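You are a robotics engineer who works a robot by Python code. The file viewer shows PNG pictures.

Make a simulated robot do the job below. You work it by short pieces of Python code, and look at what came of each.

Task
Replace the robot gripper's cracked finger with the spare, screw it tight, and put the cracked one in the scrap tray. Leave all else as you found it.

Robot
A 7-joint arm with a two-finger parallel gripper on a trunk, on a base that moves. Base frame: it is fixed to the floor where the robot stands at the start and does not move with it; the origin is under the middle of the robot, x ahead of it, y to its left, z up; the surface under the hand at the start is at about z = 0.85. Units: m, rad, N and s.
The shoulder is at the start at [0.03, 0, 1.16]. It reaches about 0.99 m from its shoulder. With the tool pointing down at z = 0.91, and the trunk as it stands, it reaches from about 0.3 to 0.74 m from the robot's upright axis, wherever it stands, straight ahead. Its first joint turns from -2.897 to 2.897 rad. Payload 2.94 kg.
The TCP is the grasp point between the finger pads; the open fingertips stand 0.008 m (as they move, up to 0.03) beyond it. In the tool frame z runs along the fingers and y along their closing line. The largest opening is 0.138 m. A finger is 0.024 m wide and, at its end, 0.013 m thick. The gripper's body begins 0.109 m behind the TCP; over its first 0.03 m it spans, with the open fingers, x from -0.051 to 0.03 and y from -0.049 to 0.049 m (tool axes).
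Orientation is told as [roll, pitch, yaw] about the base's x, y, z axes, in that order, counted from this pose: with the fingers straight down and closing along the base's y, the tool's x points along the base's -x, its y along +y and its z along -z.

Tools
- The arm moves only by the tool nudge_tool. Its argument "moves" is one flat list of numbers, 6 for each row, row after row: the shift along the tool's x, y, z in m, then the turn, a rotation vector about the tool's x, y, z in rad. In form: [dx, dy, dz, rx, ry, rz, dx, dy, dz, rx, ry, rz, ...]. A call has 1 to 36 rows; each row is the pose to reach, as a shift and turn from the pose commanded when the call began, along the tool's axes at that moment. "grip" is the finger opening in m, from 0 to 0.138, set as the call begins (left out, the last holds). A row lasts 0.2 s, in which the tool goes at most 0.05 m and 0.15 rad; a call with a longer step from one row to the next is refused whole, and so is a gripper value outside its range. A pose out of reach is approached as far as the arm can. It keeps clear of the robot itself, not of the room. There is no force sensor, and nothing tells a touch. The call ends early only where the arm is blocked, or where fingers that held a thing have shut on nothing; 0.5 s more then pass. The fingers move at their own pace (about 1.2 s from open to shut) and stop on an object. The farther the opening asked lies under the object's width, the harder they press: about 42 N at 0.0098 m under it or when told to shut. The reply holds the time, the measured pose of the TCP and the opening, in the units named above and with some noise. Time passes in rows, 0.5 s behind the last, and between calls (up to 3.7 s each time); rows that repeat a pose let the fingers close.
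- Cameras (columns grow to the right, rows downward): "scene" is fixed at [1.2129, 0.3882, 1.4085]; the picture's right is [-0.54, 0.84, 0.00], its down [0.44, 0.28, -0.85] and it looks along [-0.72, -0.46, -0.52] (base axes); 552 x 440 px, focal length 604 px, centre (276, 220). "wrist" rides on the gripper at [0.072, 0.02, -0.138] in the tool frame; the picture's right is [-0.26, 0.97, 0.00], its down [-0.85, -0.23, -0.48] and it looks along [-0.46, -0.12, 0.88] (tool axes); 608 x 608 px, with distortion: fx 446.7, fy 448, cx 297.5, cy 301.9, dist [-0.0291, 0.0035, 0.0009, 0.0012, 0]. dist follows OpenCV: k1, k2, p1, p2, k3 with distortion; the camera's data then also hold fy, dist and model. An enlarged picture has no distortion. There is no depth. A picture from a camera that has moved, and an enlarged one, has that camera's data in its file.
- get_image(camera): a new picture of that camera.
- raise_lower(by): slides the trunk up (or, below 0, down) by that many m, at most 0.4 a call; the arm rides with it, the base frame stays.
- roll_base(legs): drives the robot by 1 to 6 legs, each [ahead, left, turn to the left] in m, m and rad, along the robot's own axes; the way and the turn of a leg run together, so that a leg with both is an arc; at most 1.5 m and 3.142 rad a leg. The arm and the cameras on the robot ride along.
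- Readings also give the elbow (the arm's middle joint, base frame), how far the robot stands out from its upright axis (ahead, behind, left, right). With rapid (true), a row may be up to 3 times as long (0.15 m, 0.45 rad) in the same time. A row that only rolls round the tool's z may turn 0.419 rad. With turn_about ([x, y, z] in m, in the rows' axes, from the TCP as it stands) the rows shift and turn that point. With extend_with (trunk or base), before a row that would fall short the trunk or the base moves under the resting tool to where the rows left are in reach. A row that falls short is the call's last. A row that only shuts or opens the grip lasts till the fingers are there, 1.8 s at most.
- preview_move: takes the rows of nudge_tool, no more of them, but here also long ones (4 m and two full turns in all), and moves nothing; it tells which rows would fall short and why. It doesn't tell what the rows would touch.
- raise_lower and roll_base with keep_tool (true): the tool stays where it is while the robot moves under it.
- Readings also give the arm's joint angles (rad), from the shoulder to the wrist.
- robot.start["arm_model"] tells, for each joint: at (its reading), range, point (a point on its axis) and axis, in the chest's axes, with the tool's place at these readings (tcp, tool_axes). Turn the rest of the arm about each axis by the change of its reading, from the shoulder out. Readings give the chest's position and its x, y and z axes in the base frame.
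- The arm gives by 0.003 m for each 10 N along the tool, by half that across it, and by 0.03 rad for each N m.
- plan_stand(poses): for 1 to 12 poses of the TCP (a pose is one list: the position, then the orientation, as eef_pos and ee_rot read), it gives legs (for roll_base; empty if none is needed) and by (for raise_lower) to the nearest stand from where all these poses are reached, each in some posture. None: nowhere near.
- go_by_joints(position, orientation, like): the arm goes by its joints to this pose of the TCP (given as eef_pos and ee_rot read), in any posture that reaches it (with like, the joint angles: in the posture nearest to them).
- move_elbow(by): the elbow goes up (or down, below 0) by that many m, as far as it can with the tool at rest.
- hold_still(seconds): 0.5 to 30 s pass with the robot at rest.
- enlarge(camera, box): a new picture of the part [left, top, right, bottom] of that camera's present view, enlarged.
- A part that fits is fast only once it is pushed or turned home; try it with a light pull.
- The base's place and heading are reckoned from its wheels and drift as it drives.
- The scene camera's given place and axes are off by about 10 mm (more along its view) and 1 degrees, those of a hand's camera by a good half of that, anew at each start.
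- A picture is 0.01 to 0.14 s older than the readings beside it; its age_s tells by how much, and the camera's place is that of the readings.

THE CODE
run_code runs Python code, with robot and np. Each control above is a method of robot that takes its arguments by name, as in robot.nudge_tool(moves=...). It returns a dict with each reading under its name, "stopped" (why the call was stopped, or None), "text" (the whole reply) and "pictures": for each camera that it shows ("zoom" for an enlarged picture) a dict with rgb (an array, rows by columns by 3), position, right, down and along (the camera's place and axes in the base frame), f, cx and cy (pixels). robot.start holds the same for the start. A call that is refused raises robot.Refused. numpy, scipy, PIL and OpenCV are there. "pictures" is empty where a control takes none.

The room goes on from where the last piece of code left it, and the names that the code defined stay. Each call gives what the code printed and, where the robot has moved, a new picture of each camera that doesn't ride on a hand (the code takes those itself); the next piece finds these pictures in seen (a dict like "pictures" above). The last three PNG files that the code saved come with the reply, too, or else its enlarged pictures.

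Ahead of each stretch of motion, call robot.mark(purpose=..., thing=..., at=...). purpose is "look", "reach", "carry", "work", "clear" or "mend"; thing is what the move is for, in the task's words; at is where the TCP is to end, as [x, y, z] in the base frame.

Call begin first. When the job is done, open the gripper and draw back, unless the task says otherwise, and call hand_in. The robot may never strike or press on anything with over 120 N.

Request:
begin()

```text
The code runs in /workdir/runs/start0.
clock: 0.0
eef_pos: [0.328, 0.2193, 1.0349]
ee_rot: [-0.001, 0.001, 0.0]
finger_gap: 0.1379
joint angles: [-0.342, 0.143, 0.312, 2.152, -0.058, 0.853, 0.689]
elbow: [0.1065, 0.0365, 1.5105]
trunk travel left (down, up): [-0.38, 0.074]
robot x, y, heading: [-0.002, 0.0032, 0.002]
stands out: [0.381, 0.283, 0.312, 0.283]
chest position: [0.0009, -0.0001, 1.16]
chest axes: [[1.0, 0.0, 0.0], [0.0, 1.0, 0.0], [0.0, 0.0, 1.0]]
at 0 s; pictures: scene
```

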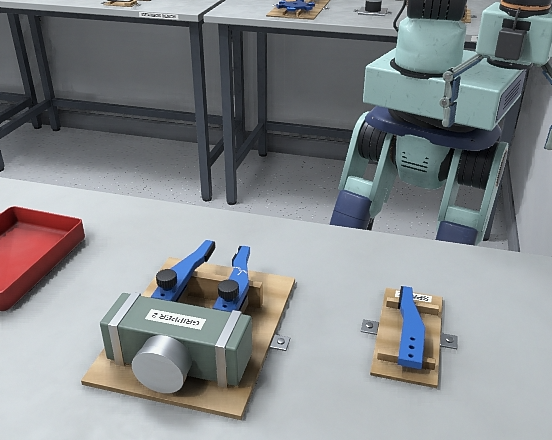

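```python
from PIL import Image
import cv2, json
print({k:(v if k!='pictures' else list(v)) for k,v in robot.start.items()})
def save(p,name,scale=1):
    im=Image.fromarray(p['rgb'] if isinstance(p,dict) else p)
    if scale!=1: im=im.resize((int(im.width*scale),int(im.height*scale)),Image.LANCZOS)
    im.save(name)
r=robot.enlarge(camera='scene',box=[130,220,290,340]); z1=r['pictures']['zoom']; print(r['text']); print({k:v for k,v in z1.items() if k!='rgb'}, z1['rgb'].shape)
save(z1,'z1.png')
r=robot.enlarge(camera='scene',box=[350,275,480,395]); z2=r['pictures']['zoom'];save(z2,'z2.png')
r=robot.get_image(camera='wrist'); w0=r['pictures']['wrist']; save(w0,'w0.png'); print({k:v for k,v in w0.items() if k!='rgb'})
```

```text
{'stopped': None, 'text': 'clock: 0.0\neef_pos: [0.328, 0.2193, 1.0349]\nee_rot: [-0.001, 0.001, 0.0]\nfinger_gap: 0.1379\njoint angles: [-0.342, 0.143, 0.312, 2.152, -0.058, 0.853, 0.689]\nelbow: [0.1065, 0.0365, 1.5105]\ntrunk travel left (down, up): [-0.38, 0.074]\nrobot x, y, heading: [-0.002, 0.0032, 0.002]\nstands out: [0.381, 0.283, 0.312, 0.283]\nchest position: [0.0009, -0.0001, 1.16]\nchest axes: [[1.0, 0.0, 0.0], [0.0, 1.0, 0.0], [0.0, 0.0, 1.0]]', 'clock': 0.0, 'eef_pos': [0.328, 0.2193, 1.0349], 'ee_rot': [-0.001, 0.001, 0.0], 'finger_gap': 0.1379, 'joint angles': [-0.342, 0.143, 0.312, 2.152, -0.058, 0.853, 0.689], 'elbow': [0.1065, 0.0365, 1.5105], 'trunk travel left (down, up)': [-0.38, 0.074], 'robot x, y, heading': [-0.002, 0.0032, 0.002], 'stands out': [0.381, 0.283, 0.312, 0.283], 'chest position': [0.0009, -0.0001, 1.16], 'chest axes': [[1.0, 0.0, 0.0], [0.0, 1.0, 0.0], [0.0, 0.0, 1.0]], 'pictures': ['scene', 'wrist'], 'arm_model': {'at': [-0.34191, 0.14329, 0.31241, 2.15182, -0.05812, 0.85416, 0.68958], 'range': [[-2.86234,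 2.86234], [-1.46608, 2.05949], [-2.56563, 2.56563], [0.03491, 2.56563], [-2.86234, 2.86234], [-2.00713, 2.00713], [-3.00197, 3.00197]], 'point': [[0.03, 0.0, -0.14], [0.03, 0.0, 0.0], [0.0445, 0.0052, 0.1069], [0.1053, 0.038, 0.3517], [0.189, 0.1044, 0.3038], [0.3274, 0.2186, 0.1475], [0.3274, 0.2186, 0.0775]], 'axis': [[0.0, 0.0, -1.0], [-0.3353, 0.9421, 0.0], [0.1345, 0.0479, 0.9897], [-0.6057, 0.7945, 0.0439], [0.5817, 0.4798, -0.6568], [-0.6362, 0.7715, 0.0001], [-0.0001, 0.0001, -1.0]], 'slides': [False, False, False, False, False, False, False], 'tcp': [0.3274, 0.2186, -0.1245], 'tool_axes': [[-1.0, 0.0, 0.0001], [0.0, 1.0, 0.0001], [-0.0001, 0.0001, -1.0]]}}
3.45 times; it has an f, cx and cy of its own
{'position': array([1.2129, 0.3882, 1.4085]), 'right': array([-0.5352,  0.8447,  0.    ]), 'down': array([ 0.4422,  0.2802, -0.852 ]), 'along': array([-0.7197, -0.456 , -0.5235]), 'f': 2085.3, 'cx': 503.7, 'cy': 13.0, 'age_s': 0.093} (440, 552, 3)
{'position': array([0.2553, 0.2385, 1.1729]), 'right': array([ 2.605e-01,  9.655e-01, -2.000e-04]), 'down': array([ 0.8495, -0.2291,  0.4751]), 'along': array([ 0.4587, -0.124 , -0.8799]), 'f': 446.7, 'cx': 297.5, 'cy': 301.9, 'fy': 448.0, 'dist': array([-0.0291,  0.0035,  0.0009,  0.0012,  0.    ]), 'model': 'radial', 'age_s': 0.101}
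at 0 s; pictures: z1.png, z2.png, w0.png
```

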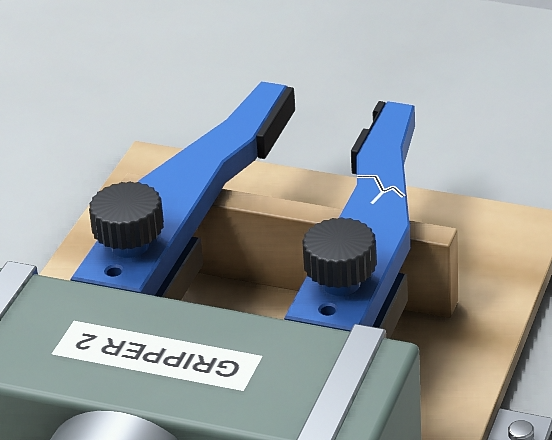

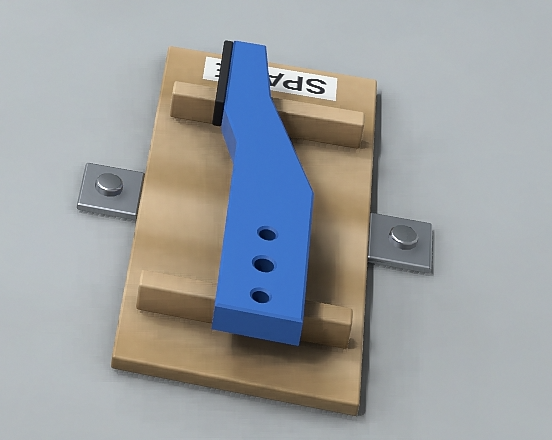

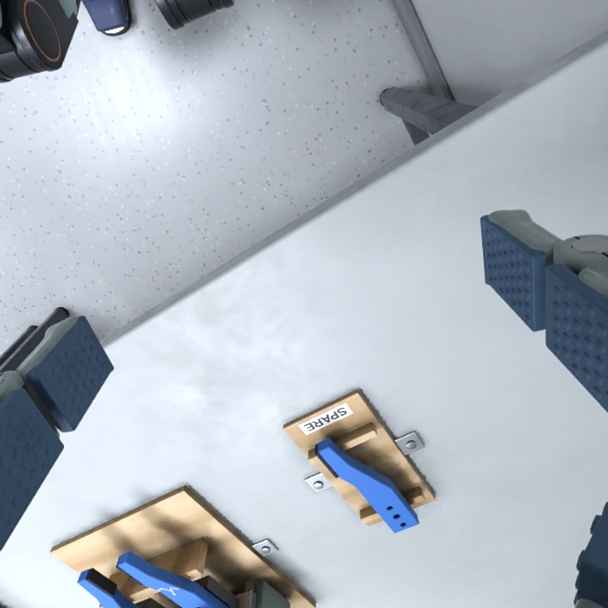

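```python
r=robot.enlarge(camera='scene',box=[195,240,287,320]); z3=r['pictures']['zoom'];save(z3,'z3.png',2)
r=robot.enlarge(camera='scene',box=[0,180,330,440]); z4=r['pictures']['zoom'];save(z4,'z4.png',2)
r=robot.enlarge(camera='wrist',box=[270,370,450,550]); z5=r['pictures']['zoom'];save(z5,'z5.png',2)
for z in (z3,z4,z5): print({k:v for k,v in z.items() if k!='rgb'},z['rgb'].shape)
```

```text
{'position': array([1.2129, 0.3882, 1.4085]), 'right': array([-0.5352,  0.8447,  0.    ]), 'down': array([ 0.4422,  0.2802, -0.852 ]), 'along': array([-0.7197, -0.456 , -0.5235]), 'f': 3324.4, 'cx': 468.5, 'cy': -110.0, 'age_s': 0.093} (440, 552, 3)
{'position': array([1.2129, 0.3882, 1.4085]), 'right': array([-0.5352,  0.8447,  0.    ]), 'down': array([ 0.4422,  0.2802, -0.852 ]), 'along': array([-0.7197, -0.456 , -0.5235]), 'f': 1011.1, 'cx': 461.7, 'cy': 72.0, 'age_s': 0.093} (440, 552, 3)
{'position': array([0.2553, 0.2385, 1.1729]), 'right': array([ 2.605e-01,  9.655e-01, -2.000e-04]), 'down': array([ 0.8495, -0.2291,  0.4751]), 'along': array([ 0.4587, -0.124 , -0.8799]), 'f': 1494.0, 'cx': 93.3, 'cy': -227.4, 'age_s': 0.101} (608, 608, 3)
at 0 s; pictures: z3.png, z4.png, z5.png
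```

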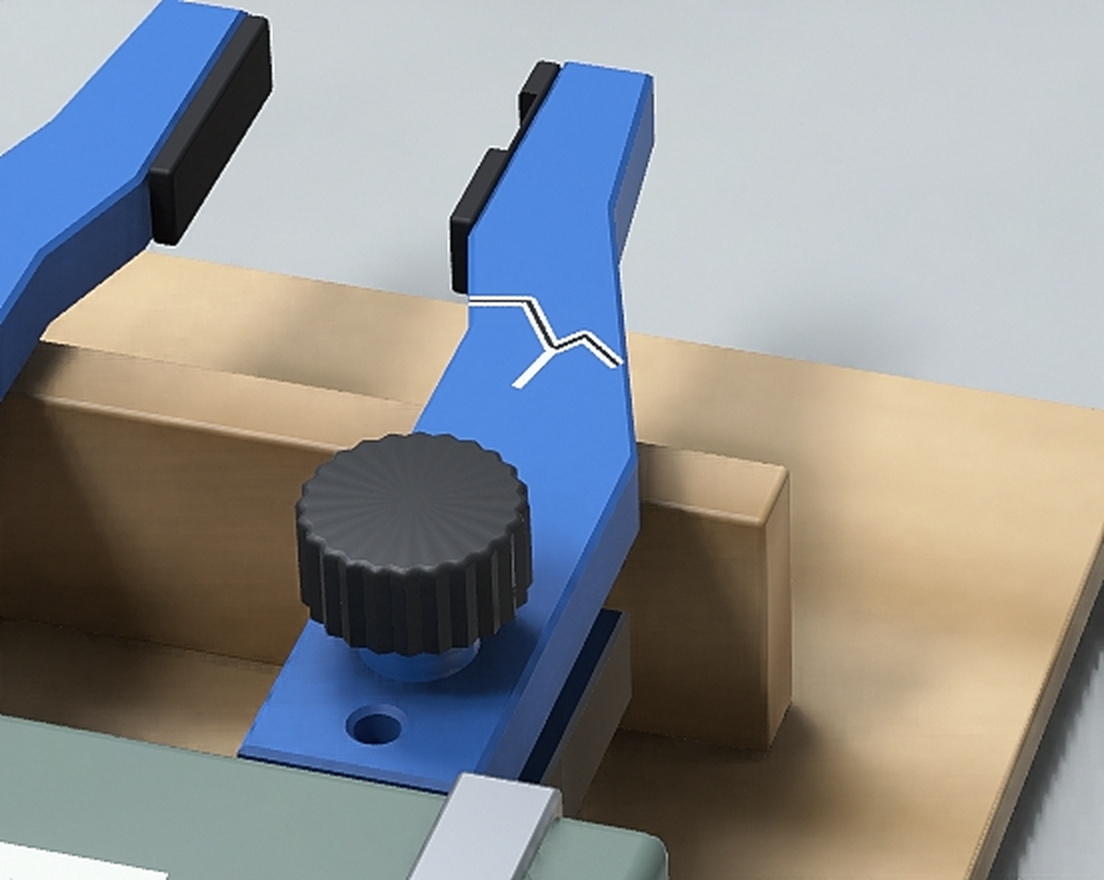

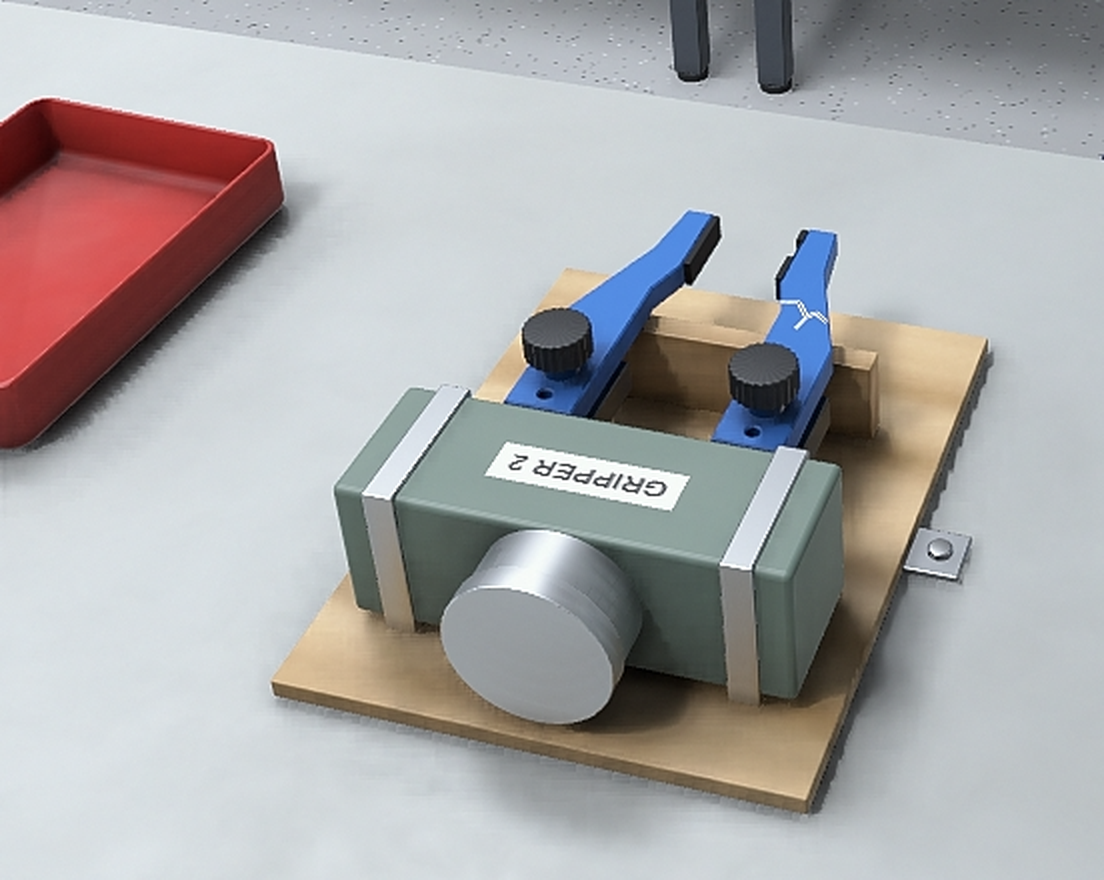

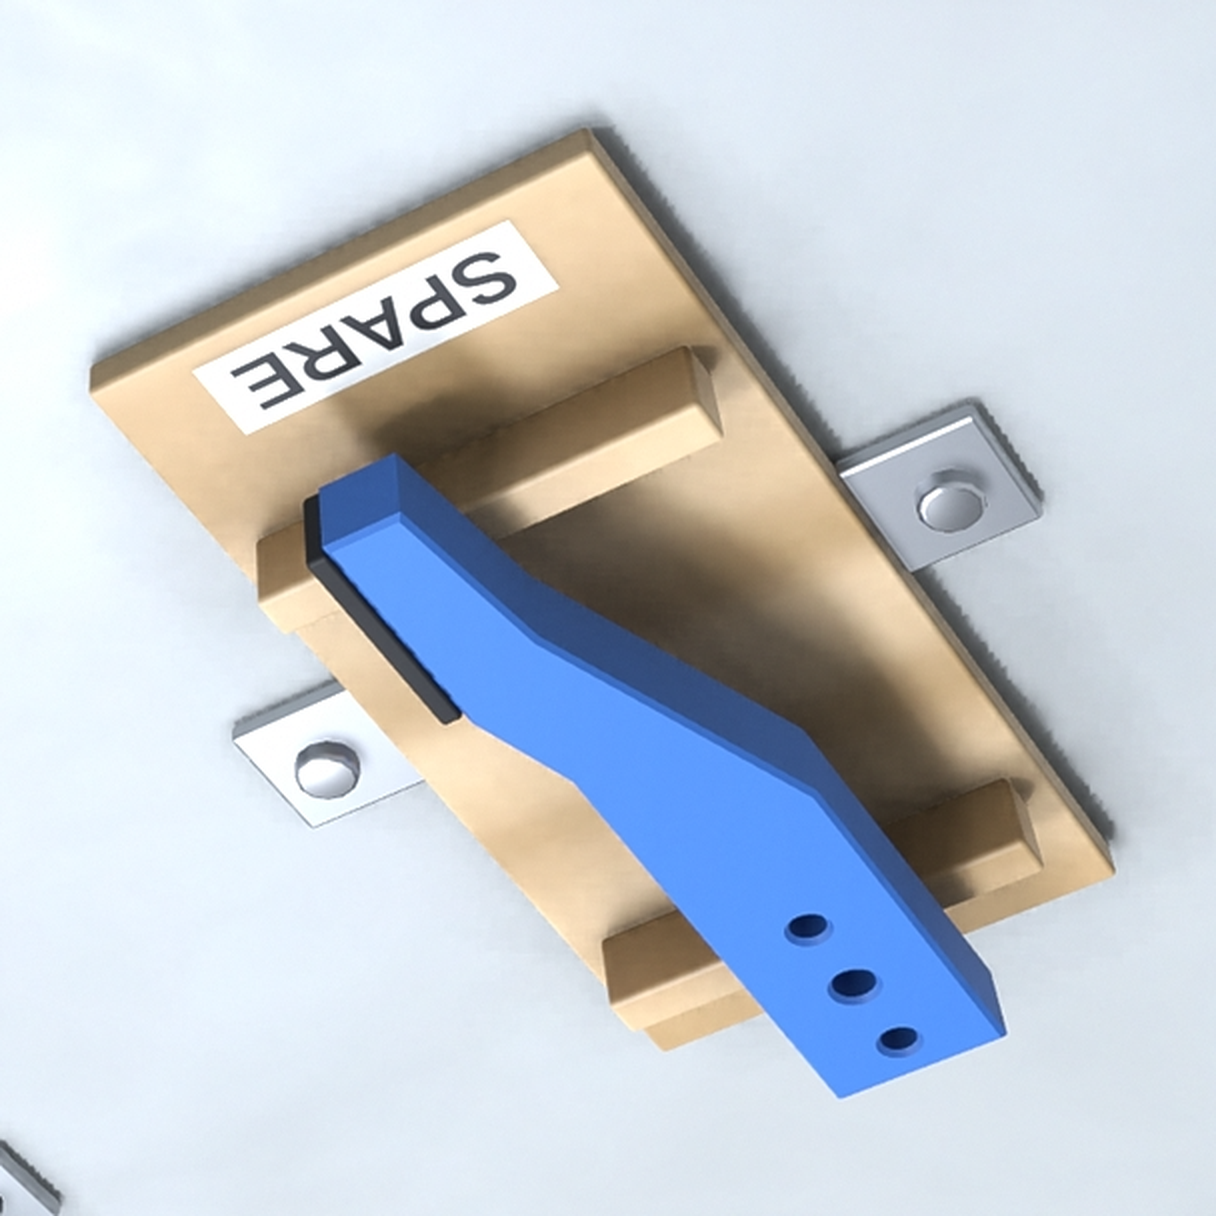

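```python
from scipy.spatial.transform import Rotation as Rot
def ray(p,u,v,s=1):
    # (u,v) in picture scaled by s
    u=(u+0.5)/s-0.5; v=(v+0.5)/s-0.5
    if 'dist' in p:
        K=np.array([[p['f'],0,p['cx']],[0,p['fy'],p['cy']],[0,0,1]])
        x,y=cv2.undistortPoints(np.array([[[u,v]]],float),K,np.array(p['dist']))[0,0]
    else:
        x=(u-p['cx'])/p['f']; y=(v-p['cy'])/p['f']
    d=np.array(p['right'])*x+np.array(p['down'])*y+np.array(p['along'])
    return np.array(p['position'],float), d/np.linalg.norm(d)
def tri(rays):
    A=np.zeros((3,3));b=np.zeros(3)
    for o,d in rays:
        M=np.eye(3)-np.outer(d,d);A+=M;b+=M@o
    X=np.linalg.solve(A,b)
    return X,[np.linalg.norm(np.cross(X-o,d)) for o,d in rays]
def onz(r,z):
    o,d=r; return o+d*(z-o[2])/d[2]
np.set_printoptions(precision=4,suppress=True,linewidth=150)
pairs={'h_front':((266,233),(808,929)),'h_mid':((264,264),(854,985)),'h_back':((260,295),(899,1042)),
'back_l':((215,308),(841,1098)),'back_r':((302,322),(1005,1034)),'tip_l':((234,41),(324,550)),'tip_r':((266,44),(402,517)),
'brd_nl':((168,46),(90,392)),'brd_nr':((377,76),(591,150)),'brd_fr':((361,404),(1114,873)),'brd_fl':((112,358),(665,1050)),
'bolt_l':((108,181),(327,775)),'bolt_r':((404,234),(951,509))}
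for k,(a,b) in pairs.items():
    print(k,*tri([ray(z2,*a),ray(z5,*b,2)]))
```

```text
h_front [0.6452 0.2277 0.8884] [np.float64(0.001881106766935755), np.float64(0.0018811067669357341)]
h_mid [0.6595 0.2324 0.8882] [np.float64(0.0021418716426537567), np.float64(0.0021418716426537354)]
h_back [0.674  0.2367 0.8883] [np.float64(0.0021129079092427573), np.float64(0.002112907909242777)]
back_l [0.6864 0.2262 0.8872] [np.float64(0.0020816820796461005), np.float64(0.002081682079646083)]
back_r [0.6776 0.2524 0.8874] [np.float64(0.002323128298239936), np.float64(0.0023231282982399716)]
tip_l [0.5524 0.1785 0.8894] [np.float64(0.0016637456153073915), np.float64(0.0016637456153074449)]
tip_r [0.5486 0.1898 0.89  ] [np.float64(0.001583440984796344), np.float64(0.0015834409847963508)]
brd_nl [0.5395 0.1488 0.8658] [np.float64(0.0010552353911382646), np.float64(0.0010552353911382599)]
brd_nr [0.5149 0.2247 0.8667] [np.float64(0.001749080017697599), np.float64(0.0017490800176976943)]
brd_fr [0.6784 0.2753 0.8638] [np.float64(0.0028243532687870004), np.float64(0.0028243532687870264)]
brd_fl [0.7025 0.1993 0.8636] [np.float64(0.00180590859616273), np.float64(0.0018059085961627775)]
bolt_l [0.624  0.1619 0.8648] [np.float64(0.0012869712507481404), np.float64(0.0012869712507481952)]
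bolt_r [0.5938 0.2616 0.8646] [np.float64(0.002348718520993777), np.float64(0.0023487185209937088)]
at 0 s; pictures: none, as the robot has not moved
```

```python
r=robot.enlarge(camera='wrist',box=[40,328,320,608]); z6=r['pictures']['zoom'];save(z6,'z6.png',2)
r=robot.enlarge(camera='scene',box=[400,0,552,140]); z7=r['pictures']['zoom'];save(z7,'z7.png',2)
r=robot.enlarge(camera='scene',box=[350,275,480,395]); z2=r['pictures']['zoom'];save(z2,'z2.png',2)
```

```text
at 0 s; pictures: z6.png, z7.png, z2.png
```

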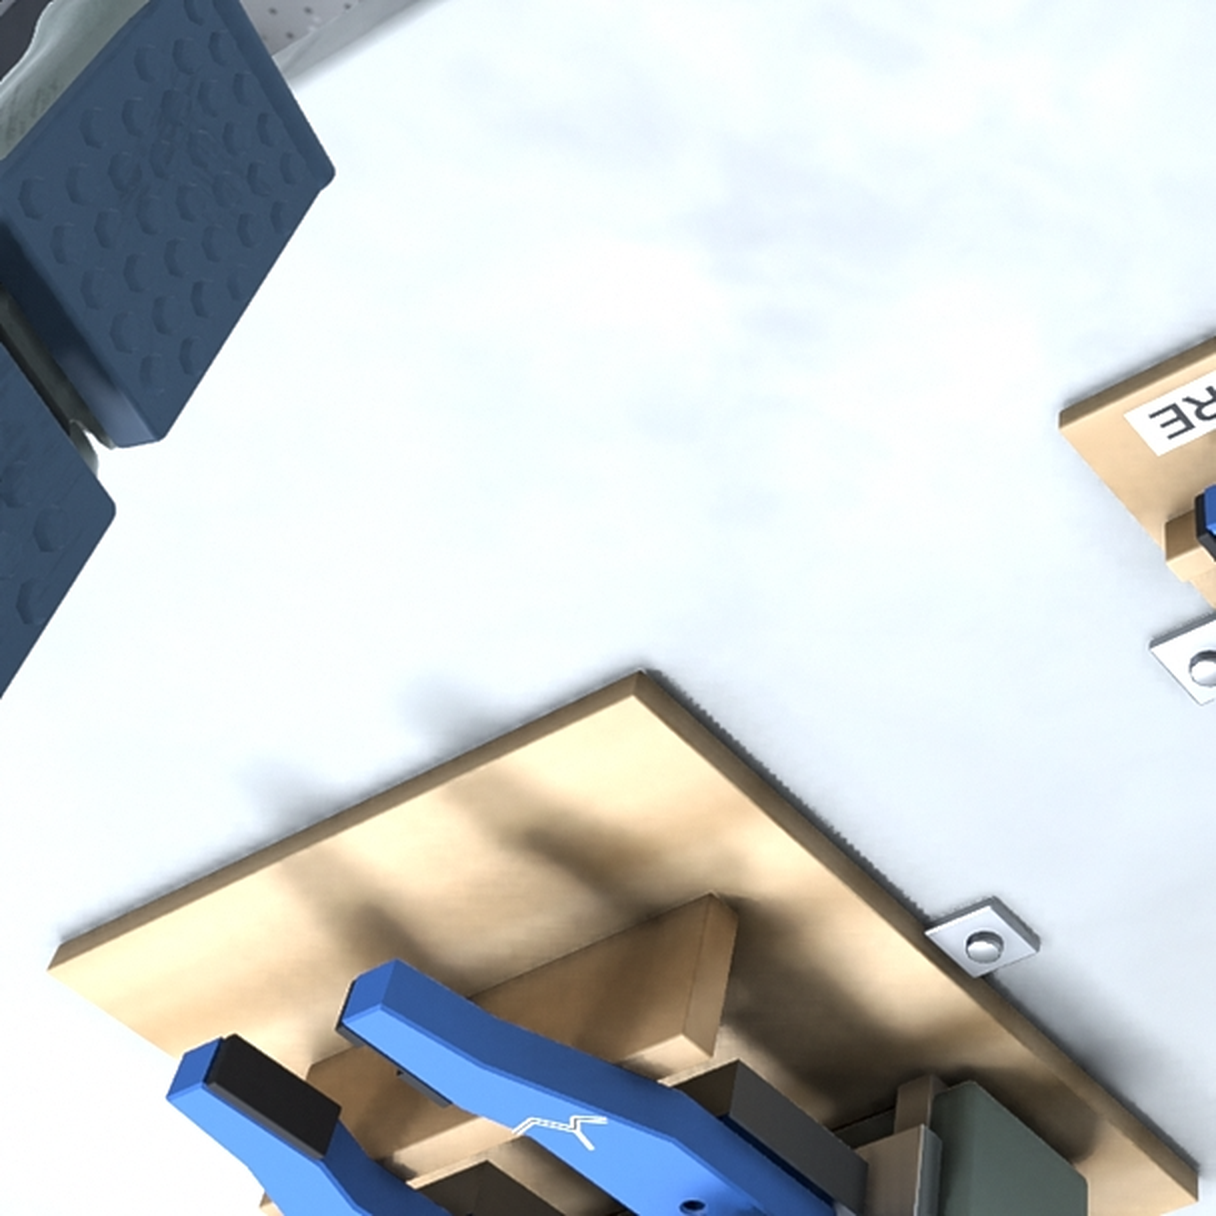

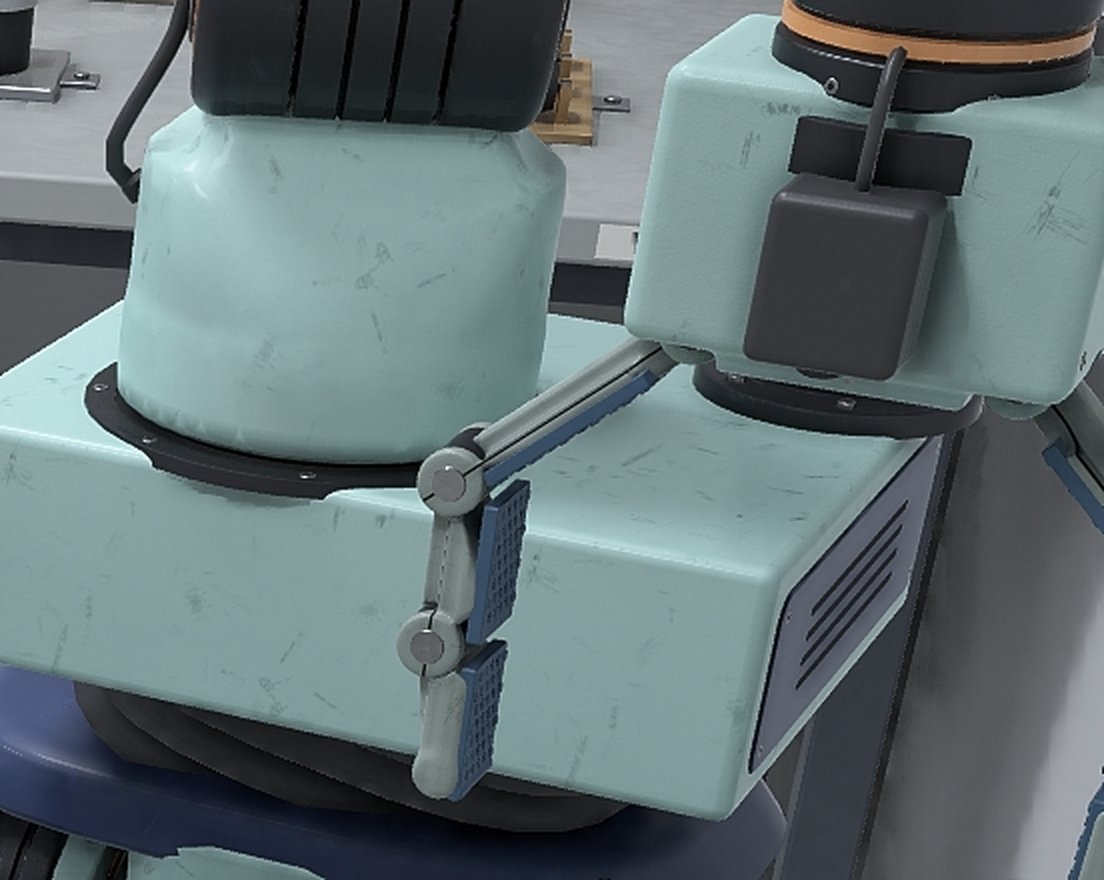

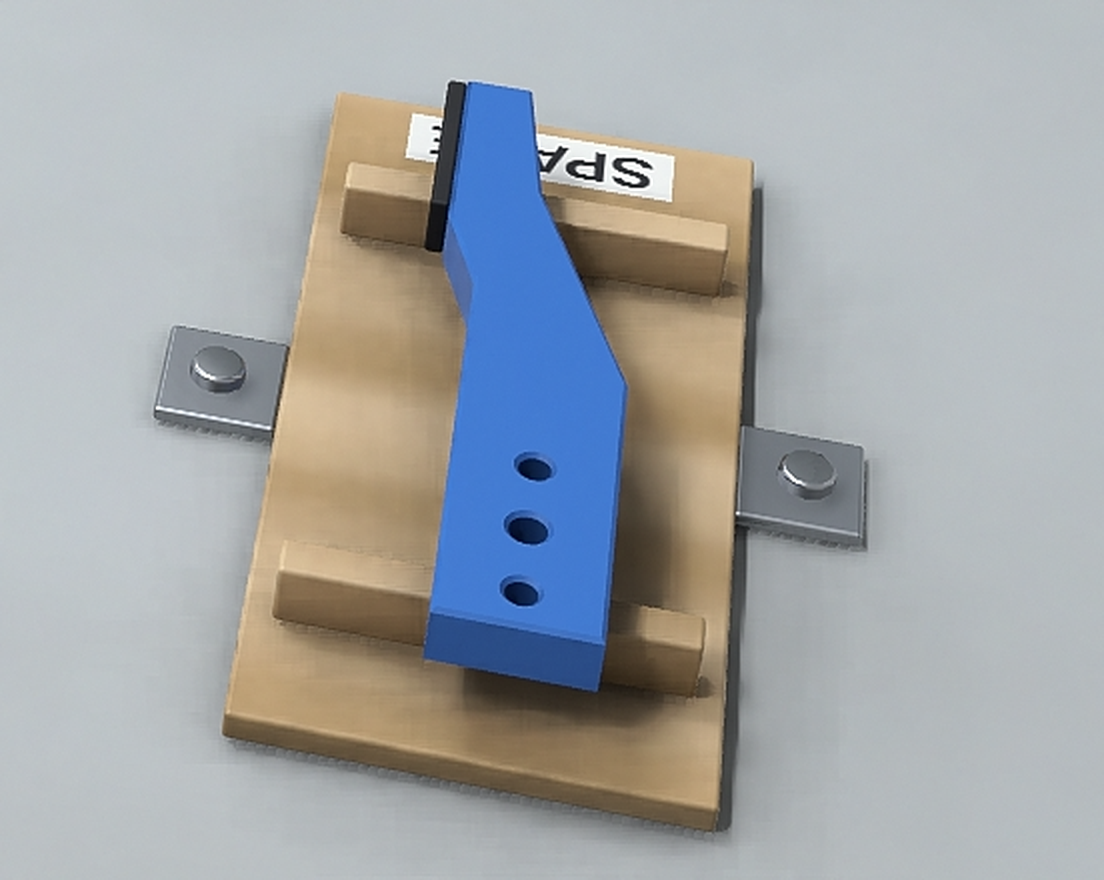

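```python
pairs2={'ctip_l':((z3,565,64),(z6,343,1019)),'ctip_r':((z3,651,76),(z6,384,1004)),
'crackY':((z3,555,348),(z6,576,1127)),'crack_end':((z3,516,386),(z6,591,1148)),
'blk_n':((z3,787,468),(z6,686,1040)),'blk_f':((z3,764,522),(z6,712,1057)),
'B_nr':((z4,987,340),(z6,637,690)),'B_nl':((z4,567,268),(z6,49,968)),'B_fr':((z4,808,797),(z6,1197,1199)),'B_bolt':((z4,939,547),(z6,984,949))}
for k,(a,b) in pairs2.items():
    print(k,*tri([ray(*a,2),ray(*b,2)]))
for z in (0.915,0.92,0.925):
    print(z,'back hole',onz(ray(z3,376,724,2),z),'front hole',onz(ray(z6,694,1208,2),z))
for z in (0.935,0.94,0.945,0.95):
    print(z,'knob',onz(ray(z3,413,503,2),z), np.linalg.norm(onz(ray(z3,297,503,2),z)-onz(ray(z3,529,503,2),z)))
for uv in [(40,98),(274,140),(10,385)]:
    print(onz(ray(z4,*uv,2),0.89))
```

```text
ctip_l [ 0.6234 -0.0434  0.9164] [np.float64(0.00024253670566730907), np.float64(0.00024253670566712574)]
ctip_r [ 0.6202 -0.0317  0.9168] [np.float64(0.00035597035844916287), np.float64(0.0003559703584490547)]
crackY [ 0.6758 -0.0083  0.9169] [np.float64(0.0001268046566592291), np.float64(0.00012680465665931937)]
crack_end [ 0.6847 -0.0081  0.9169] [np.float64(0.0002965913733786439), np.float64(0.0002965913733786718)]
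blk_n [0.6678 0.0204 0.9051] [np.float64(0.0005016612186678577), np.float64(0.0005016612186681136)]
blk_f [0.6773 0.0232 0.9042] [np.float64(0.0005646064515944241), np.float64(0.0005646064515944301)]
B_nr [0.5929 0.0284 0.8669] [np.float64(6.921142984839005e-05), np.float64(6.921142984838188e-05)]
B_nl [ 0.6524 -0.1621  0.8684] [np.float64(0.0010579857690074719), np.float64(0.0010579857690075363)]
B_fr [0.8409 0.1049 0.8654] [np.float64(0.0015282451146404086), np.float64(0.0015282451146404598)]
B_bolt [0.7134 0.078  0.8642] [np.float64(0.0006973043175091118), np.float64(0.0006973043175090112)]
0.915 back hole [0.7444 0.0148 0.915 ] front hole [0.7192 0.0041 0.915 ]
0.92 back hole [0.7492 0.0186 0.92  ] front hole [0.7102 0.0086 0.92  ]
0.925 back hole [0.7539 0.0224 0.925 ] front hole [0.7012 0.0132 0.925 ]
0.935 knob [0.7291 0.0099 0.935 ] 0.02681734162536105
0.94 knob [0.7343 0.0139 0.94  ] 0.02653415955962332
0.945 knob [0.7394 0.0179 0.945 ] 0.026250977493885608
0.95 knob [0.7445 0.0219 0.95  ] 0.025967795428147866
[ 0.7026 -0.4675  0.89  ]
[ 0.6675 -0.3356  0.89  ]
[ 0.86   -0.2793  0.89  ]
at 0 s; pictures: none, as the robot has not moved
```

```python
s0=robot.start['pictures']['scene']
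for uv in [(110,355),(300,228),(480,118),(600,48)]:
    print('edge w',onz(ray(w0,*uv),0.858))
for uv in [(0,178),(200,207),(330,225),(550,257)]:
    print('edge s',onz(ray(s0,*uv),0.858))
print('leg',onz(ray(w0,388,97),0))
print('knee', tri([ray(w0,113,33),ray(s0,457,235)]))
poses=[[0.731,0.012,0.95,0,0,0.3],[0.731,0.012,1.03,0,0,0.3],[0.66,0.232,0.91,0,0,0.3],[0.78,-0.375,0.91,0,0,0.3],[0.78,-0.375,1.0,0,0,0.3]]
print(robot.plan_stand(poses=poses))
r=robot.enlarge(camera='scene',box=[300,60,552,260]); z=r['pictures']['zoom'];save(z,'a.png',2)
r=robot.enlarge(camera='wrist',box=[0,0,300,300]); z=r['pictures']['zoom'];save(z,'b.png',1.5)
```

```text
edge w [0.4273 0.0245 0.858 ]
edge w [0.3604 0.212  0.858 ]
edge w [0.3178 0.3463 0.858 ]
edge w [0.2952 0.4226 0.858 ]
edge s [ 0.6129 -0.6329  0.858 ]
edge s [ 0.4916 -0.231   0.858 ]
edge s [ 0.4203 -0.0042  0.858 ]
edge s [0.3185 0.3347 0.858 ]
leg [0.3835 0.4289 0.    ]
knee (array([0.199 , 0.1349, 0.7809]), [np.float64(0.025757743230880346), np.float64(0.02575774323088031)])
{'stopped': None, 'text': 'legs: [[0.225, -0.15, 0.0]]\nby: 0.0', 'legs': [[0.225, -0.15, 0.0]], 'by': 0.0, 'pictures': {}}
at 0 s; pictures: scene, a.png, b.png
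```

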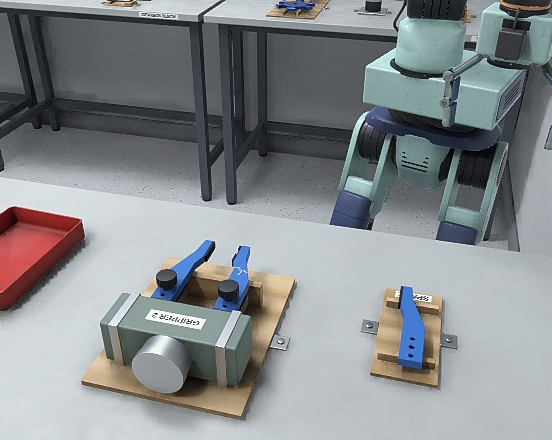

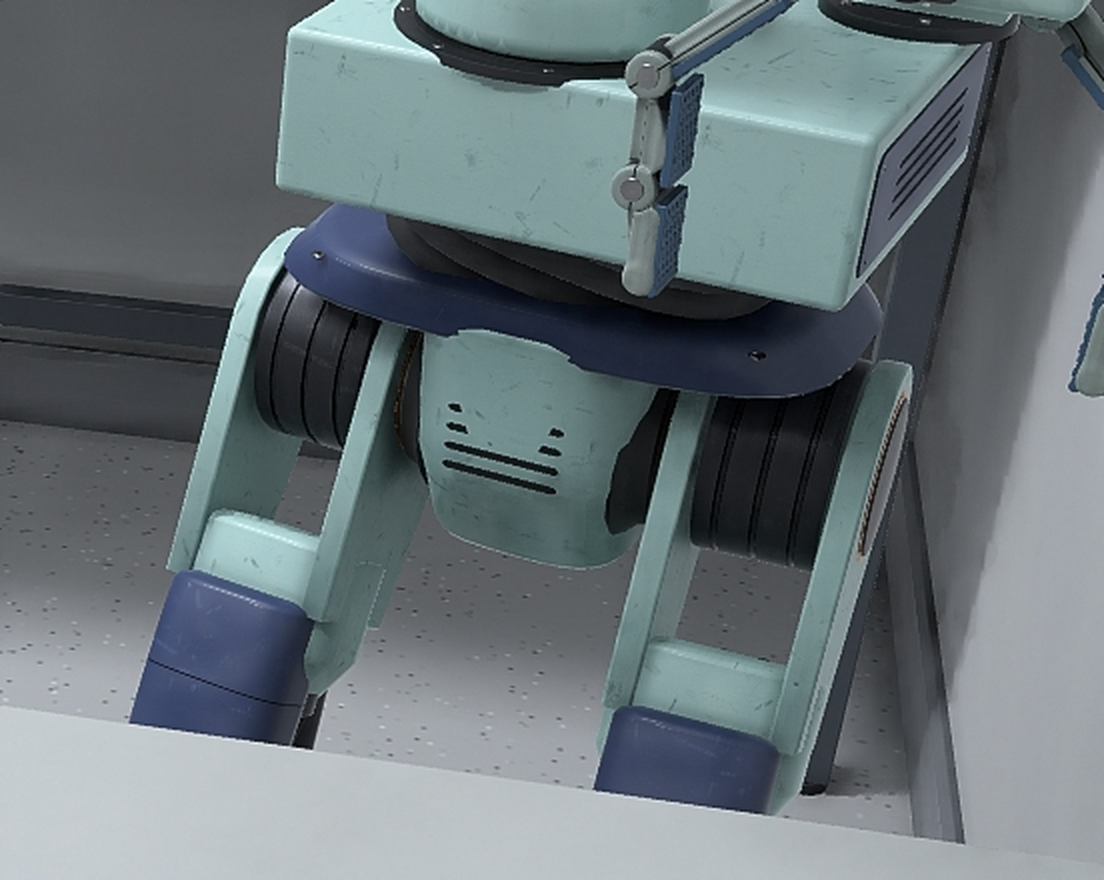

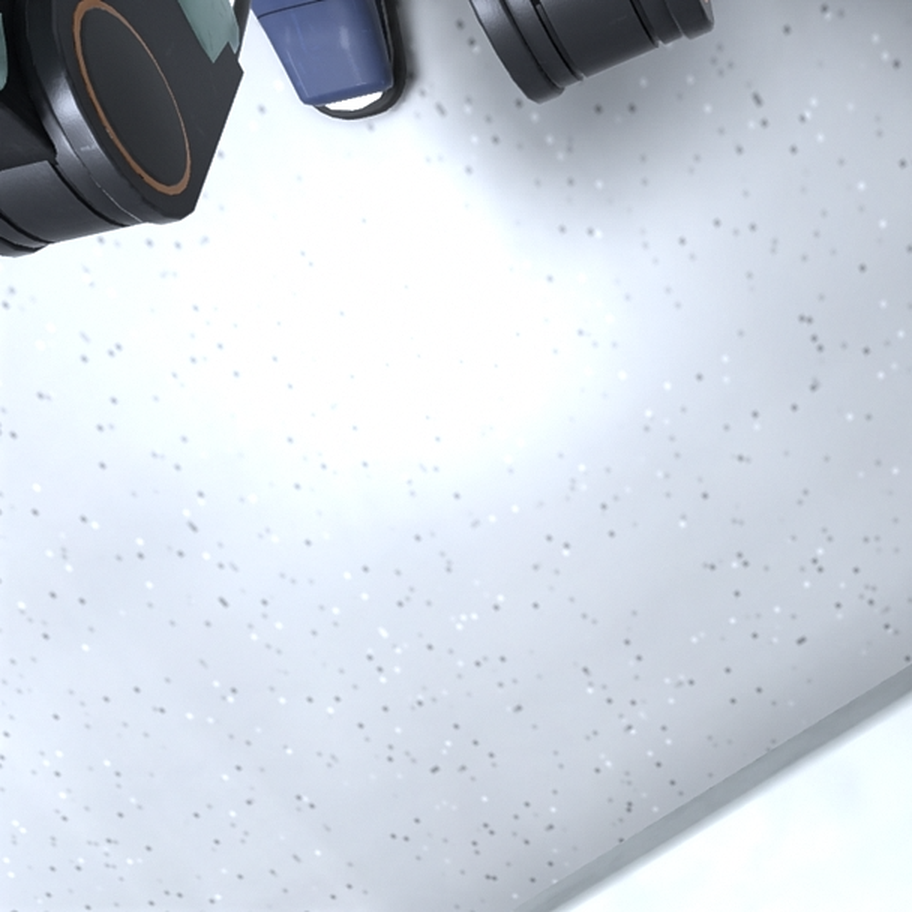

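```python
robot.mark(purpose='reach',thing="thumb screw of the cracked finger",at=[0.518,0.079,1.035])
r=robot.roll_base(legs=[[0.19,-0.14,0.0]]); print(r['text'])
w1=robot.get_image(camera='wrist')['pictures']['wrist']; save(w1,'w1.png',2); print({k:v for k,v in w1.items() if k!='rgb'})
```

```text
clock: 2.0
eef_pos: [0.5142, 0.0812, 1.0354]
ee_rot: [-0.001, 0.001, 0.0]
finger_gap: 0.1379
joint angles: [-0.342, 0.143, 0.312, 2.152, -0.058, 0.855, 0.689]
elbow: [0.2926, -0.0998, 1.5147]
trunk travel left (down, up): [-0.38, 0.074]
robot x, y, heading: [0.1871, -0.1376, 0.002]
stands out: [0.381, 0.283, 0.312, 0.283]
chest position: [0.1869, -0.1369, 1.1615]
chest axes: [[1.0, 0.0006, 0.0002], [-0.0006, 1.0, -0.0001], [-0.0002, 0.0001, 1.0]]
{'position': array([0.4421, 0.1   , 1.1732]), 'right': array([ 0.2606,  0.9655, -0.0006]), 'down': array([ 0.8492, -0.229 ,  0.4758]), 'along': array([ 0.4591, -0.1245, -0.8796]), 'f': 446.7, 'cx': 297.5, 'cy': 301.9, 'fy': 448.0, 'dist': array([-0.0291,  0.0035,  0.0009,  0.0012,  0.    ]), 'model': 'radial', 'age_s': 0.099}
at 2 s; pictures: scene, w1.png
```

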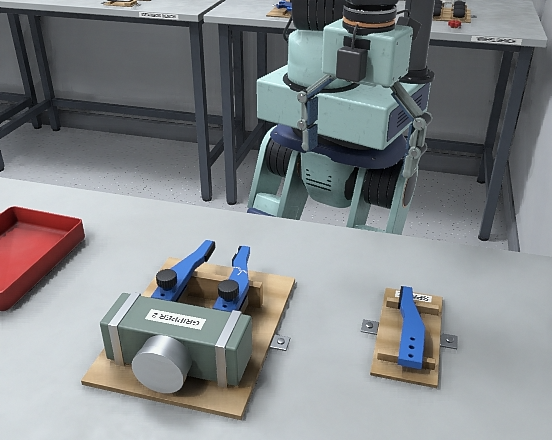

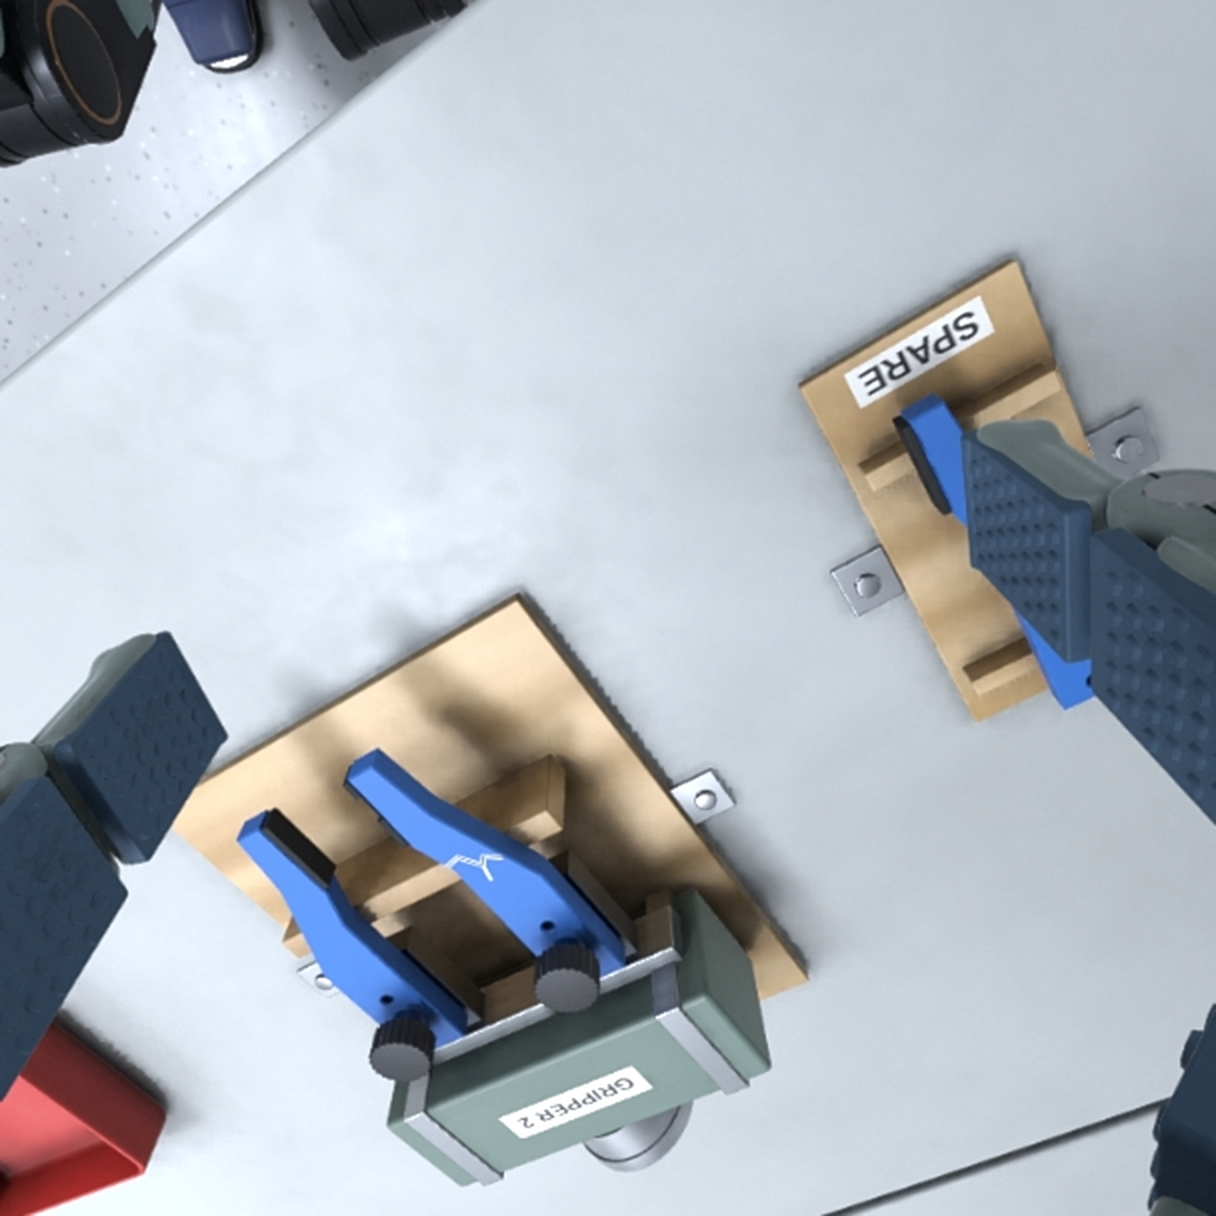

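```python
import time
def ray(p,u,v,s=1):
    u=u/s; v=v/s   # continuous coordinates
    if 'dist' in p:
        K=np.array([[p['f'],0,p['cx']],[0,p['fy'],p['cy']],[0,0,1]])
        x,y=cv2.undistortPoints(np.array([[[u,v]]],float),K,np.array(p['dist']))[0,0]
    else:
        x=(u-p['cx'])/p['f']; y=(v-p['cy'])/p['f']
    d=np.array(p['right'])*x+np.array(p['down'])*y+np.array(p['along'])
    return np.array(p['position'],float), d/np.linalg.norm(d)
def mosaic(cam,n=4,box=None):
    W,H=(608,608) if cam=='wrist' else (552,440)
    f=(447 if cam=='wrist' else 604.4)*n
    MW,MH=W*n,H*n; cx,cy=((297.5*n,302*n) if cam=='wrist' else (276*n,220*n))
    out=np.zeros((MH,MW,3),np.uint8)
    tw,th=W/n*1.08,H/n*1.08
    for j,t in enumerate(np.linspace(0,H-th,n)):
        for i,l in enumerate(np.linspace(0,W-tw,n)):
            if box is not None and (l>box[2] or l+tw<box[0] or t>box[3] or t+th<box[1]): continue
            z=robot.enlarge(camera=cam,box=[int(l),int(t),int(l+tw),int(t+th)])['pictures']['zoom']
            s=f/z['f']
            M=np.array([[s,0,cx-0.5+s*(0.5-z['cx'])],[0,s,cy-0.5+s*(0.5-z['cy'])]])
            im=cv2.warpAffine(z['rgb'],M,(MW,MH),flags=cv2.INTER_CUBIC)
            m0=np.zeros(z['rgb'].shape[:2],np.uint8); m0[2:-2,2:-2]=1
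            m=cv2.warpAffine(m0,M,(MW,MH),flags=cv2.INTER_NEAREST)>0
            out[m]=im[m]
    p={k:z[k] for k in ('position','right','down','along')}; p.update(rgb=out,f=f,cx=cx,cy=cy,cam=cam)
    return p
def crop(p,box,s=1,name=None):
    l,t,r_,b=[int(x) for x in box]
    im=Image.fromarray(p['rgb']).crop((l,t,r_,b))
    im=im.resize((int(round(im.width*s)),int(round(im.height*s))),Image.BICUBIC)
    q=dict(p); q.update(rgb=np.array(im),f=p['f']*s,cx=(p['cx']-l)*s,cy=(p['cy']-t)*s)
    if name: im.save(name)
    return q
t=time.time(); W1=mosaic('wrist'); S1=mosaic('scene',5); print(time.time()-t)
a=crop(W1,[300,1150,1700,2400],1,'a.png'); b=crop(W1,[1500,450,2400,1500],1,'b.png'); c=crop(S1,[1400,50,2300,950],1.3,'c.png')
```

```text
26.50429606437683
at 2 s; pictures: a.png, b.png, c.png
```

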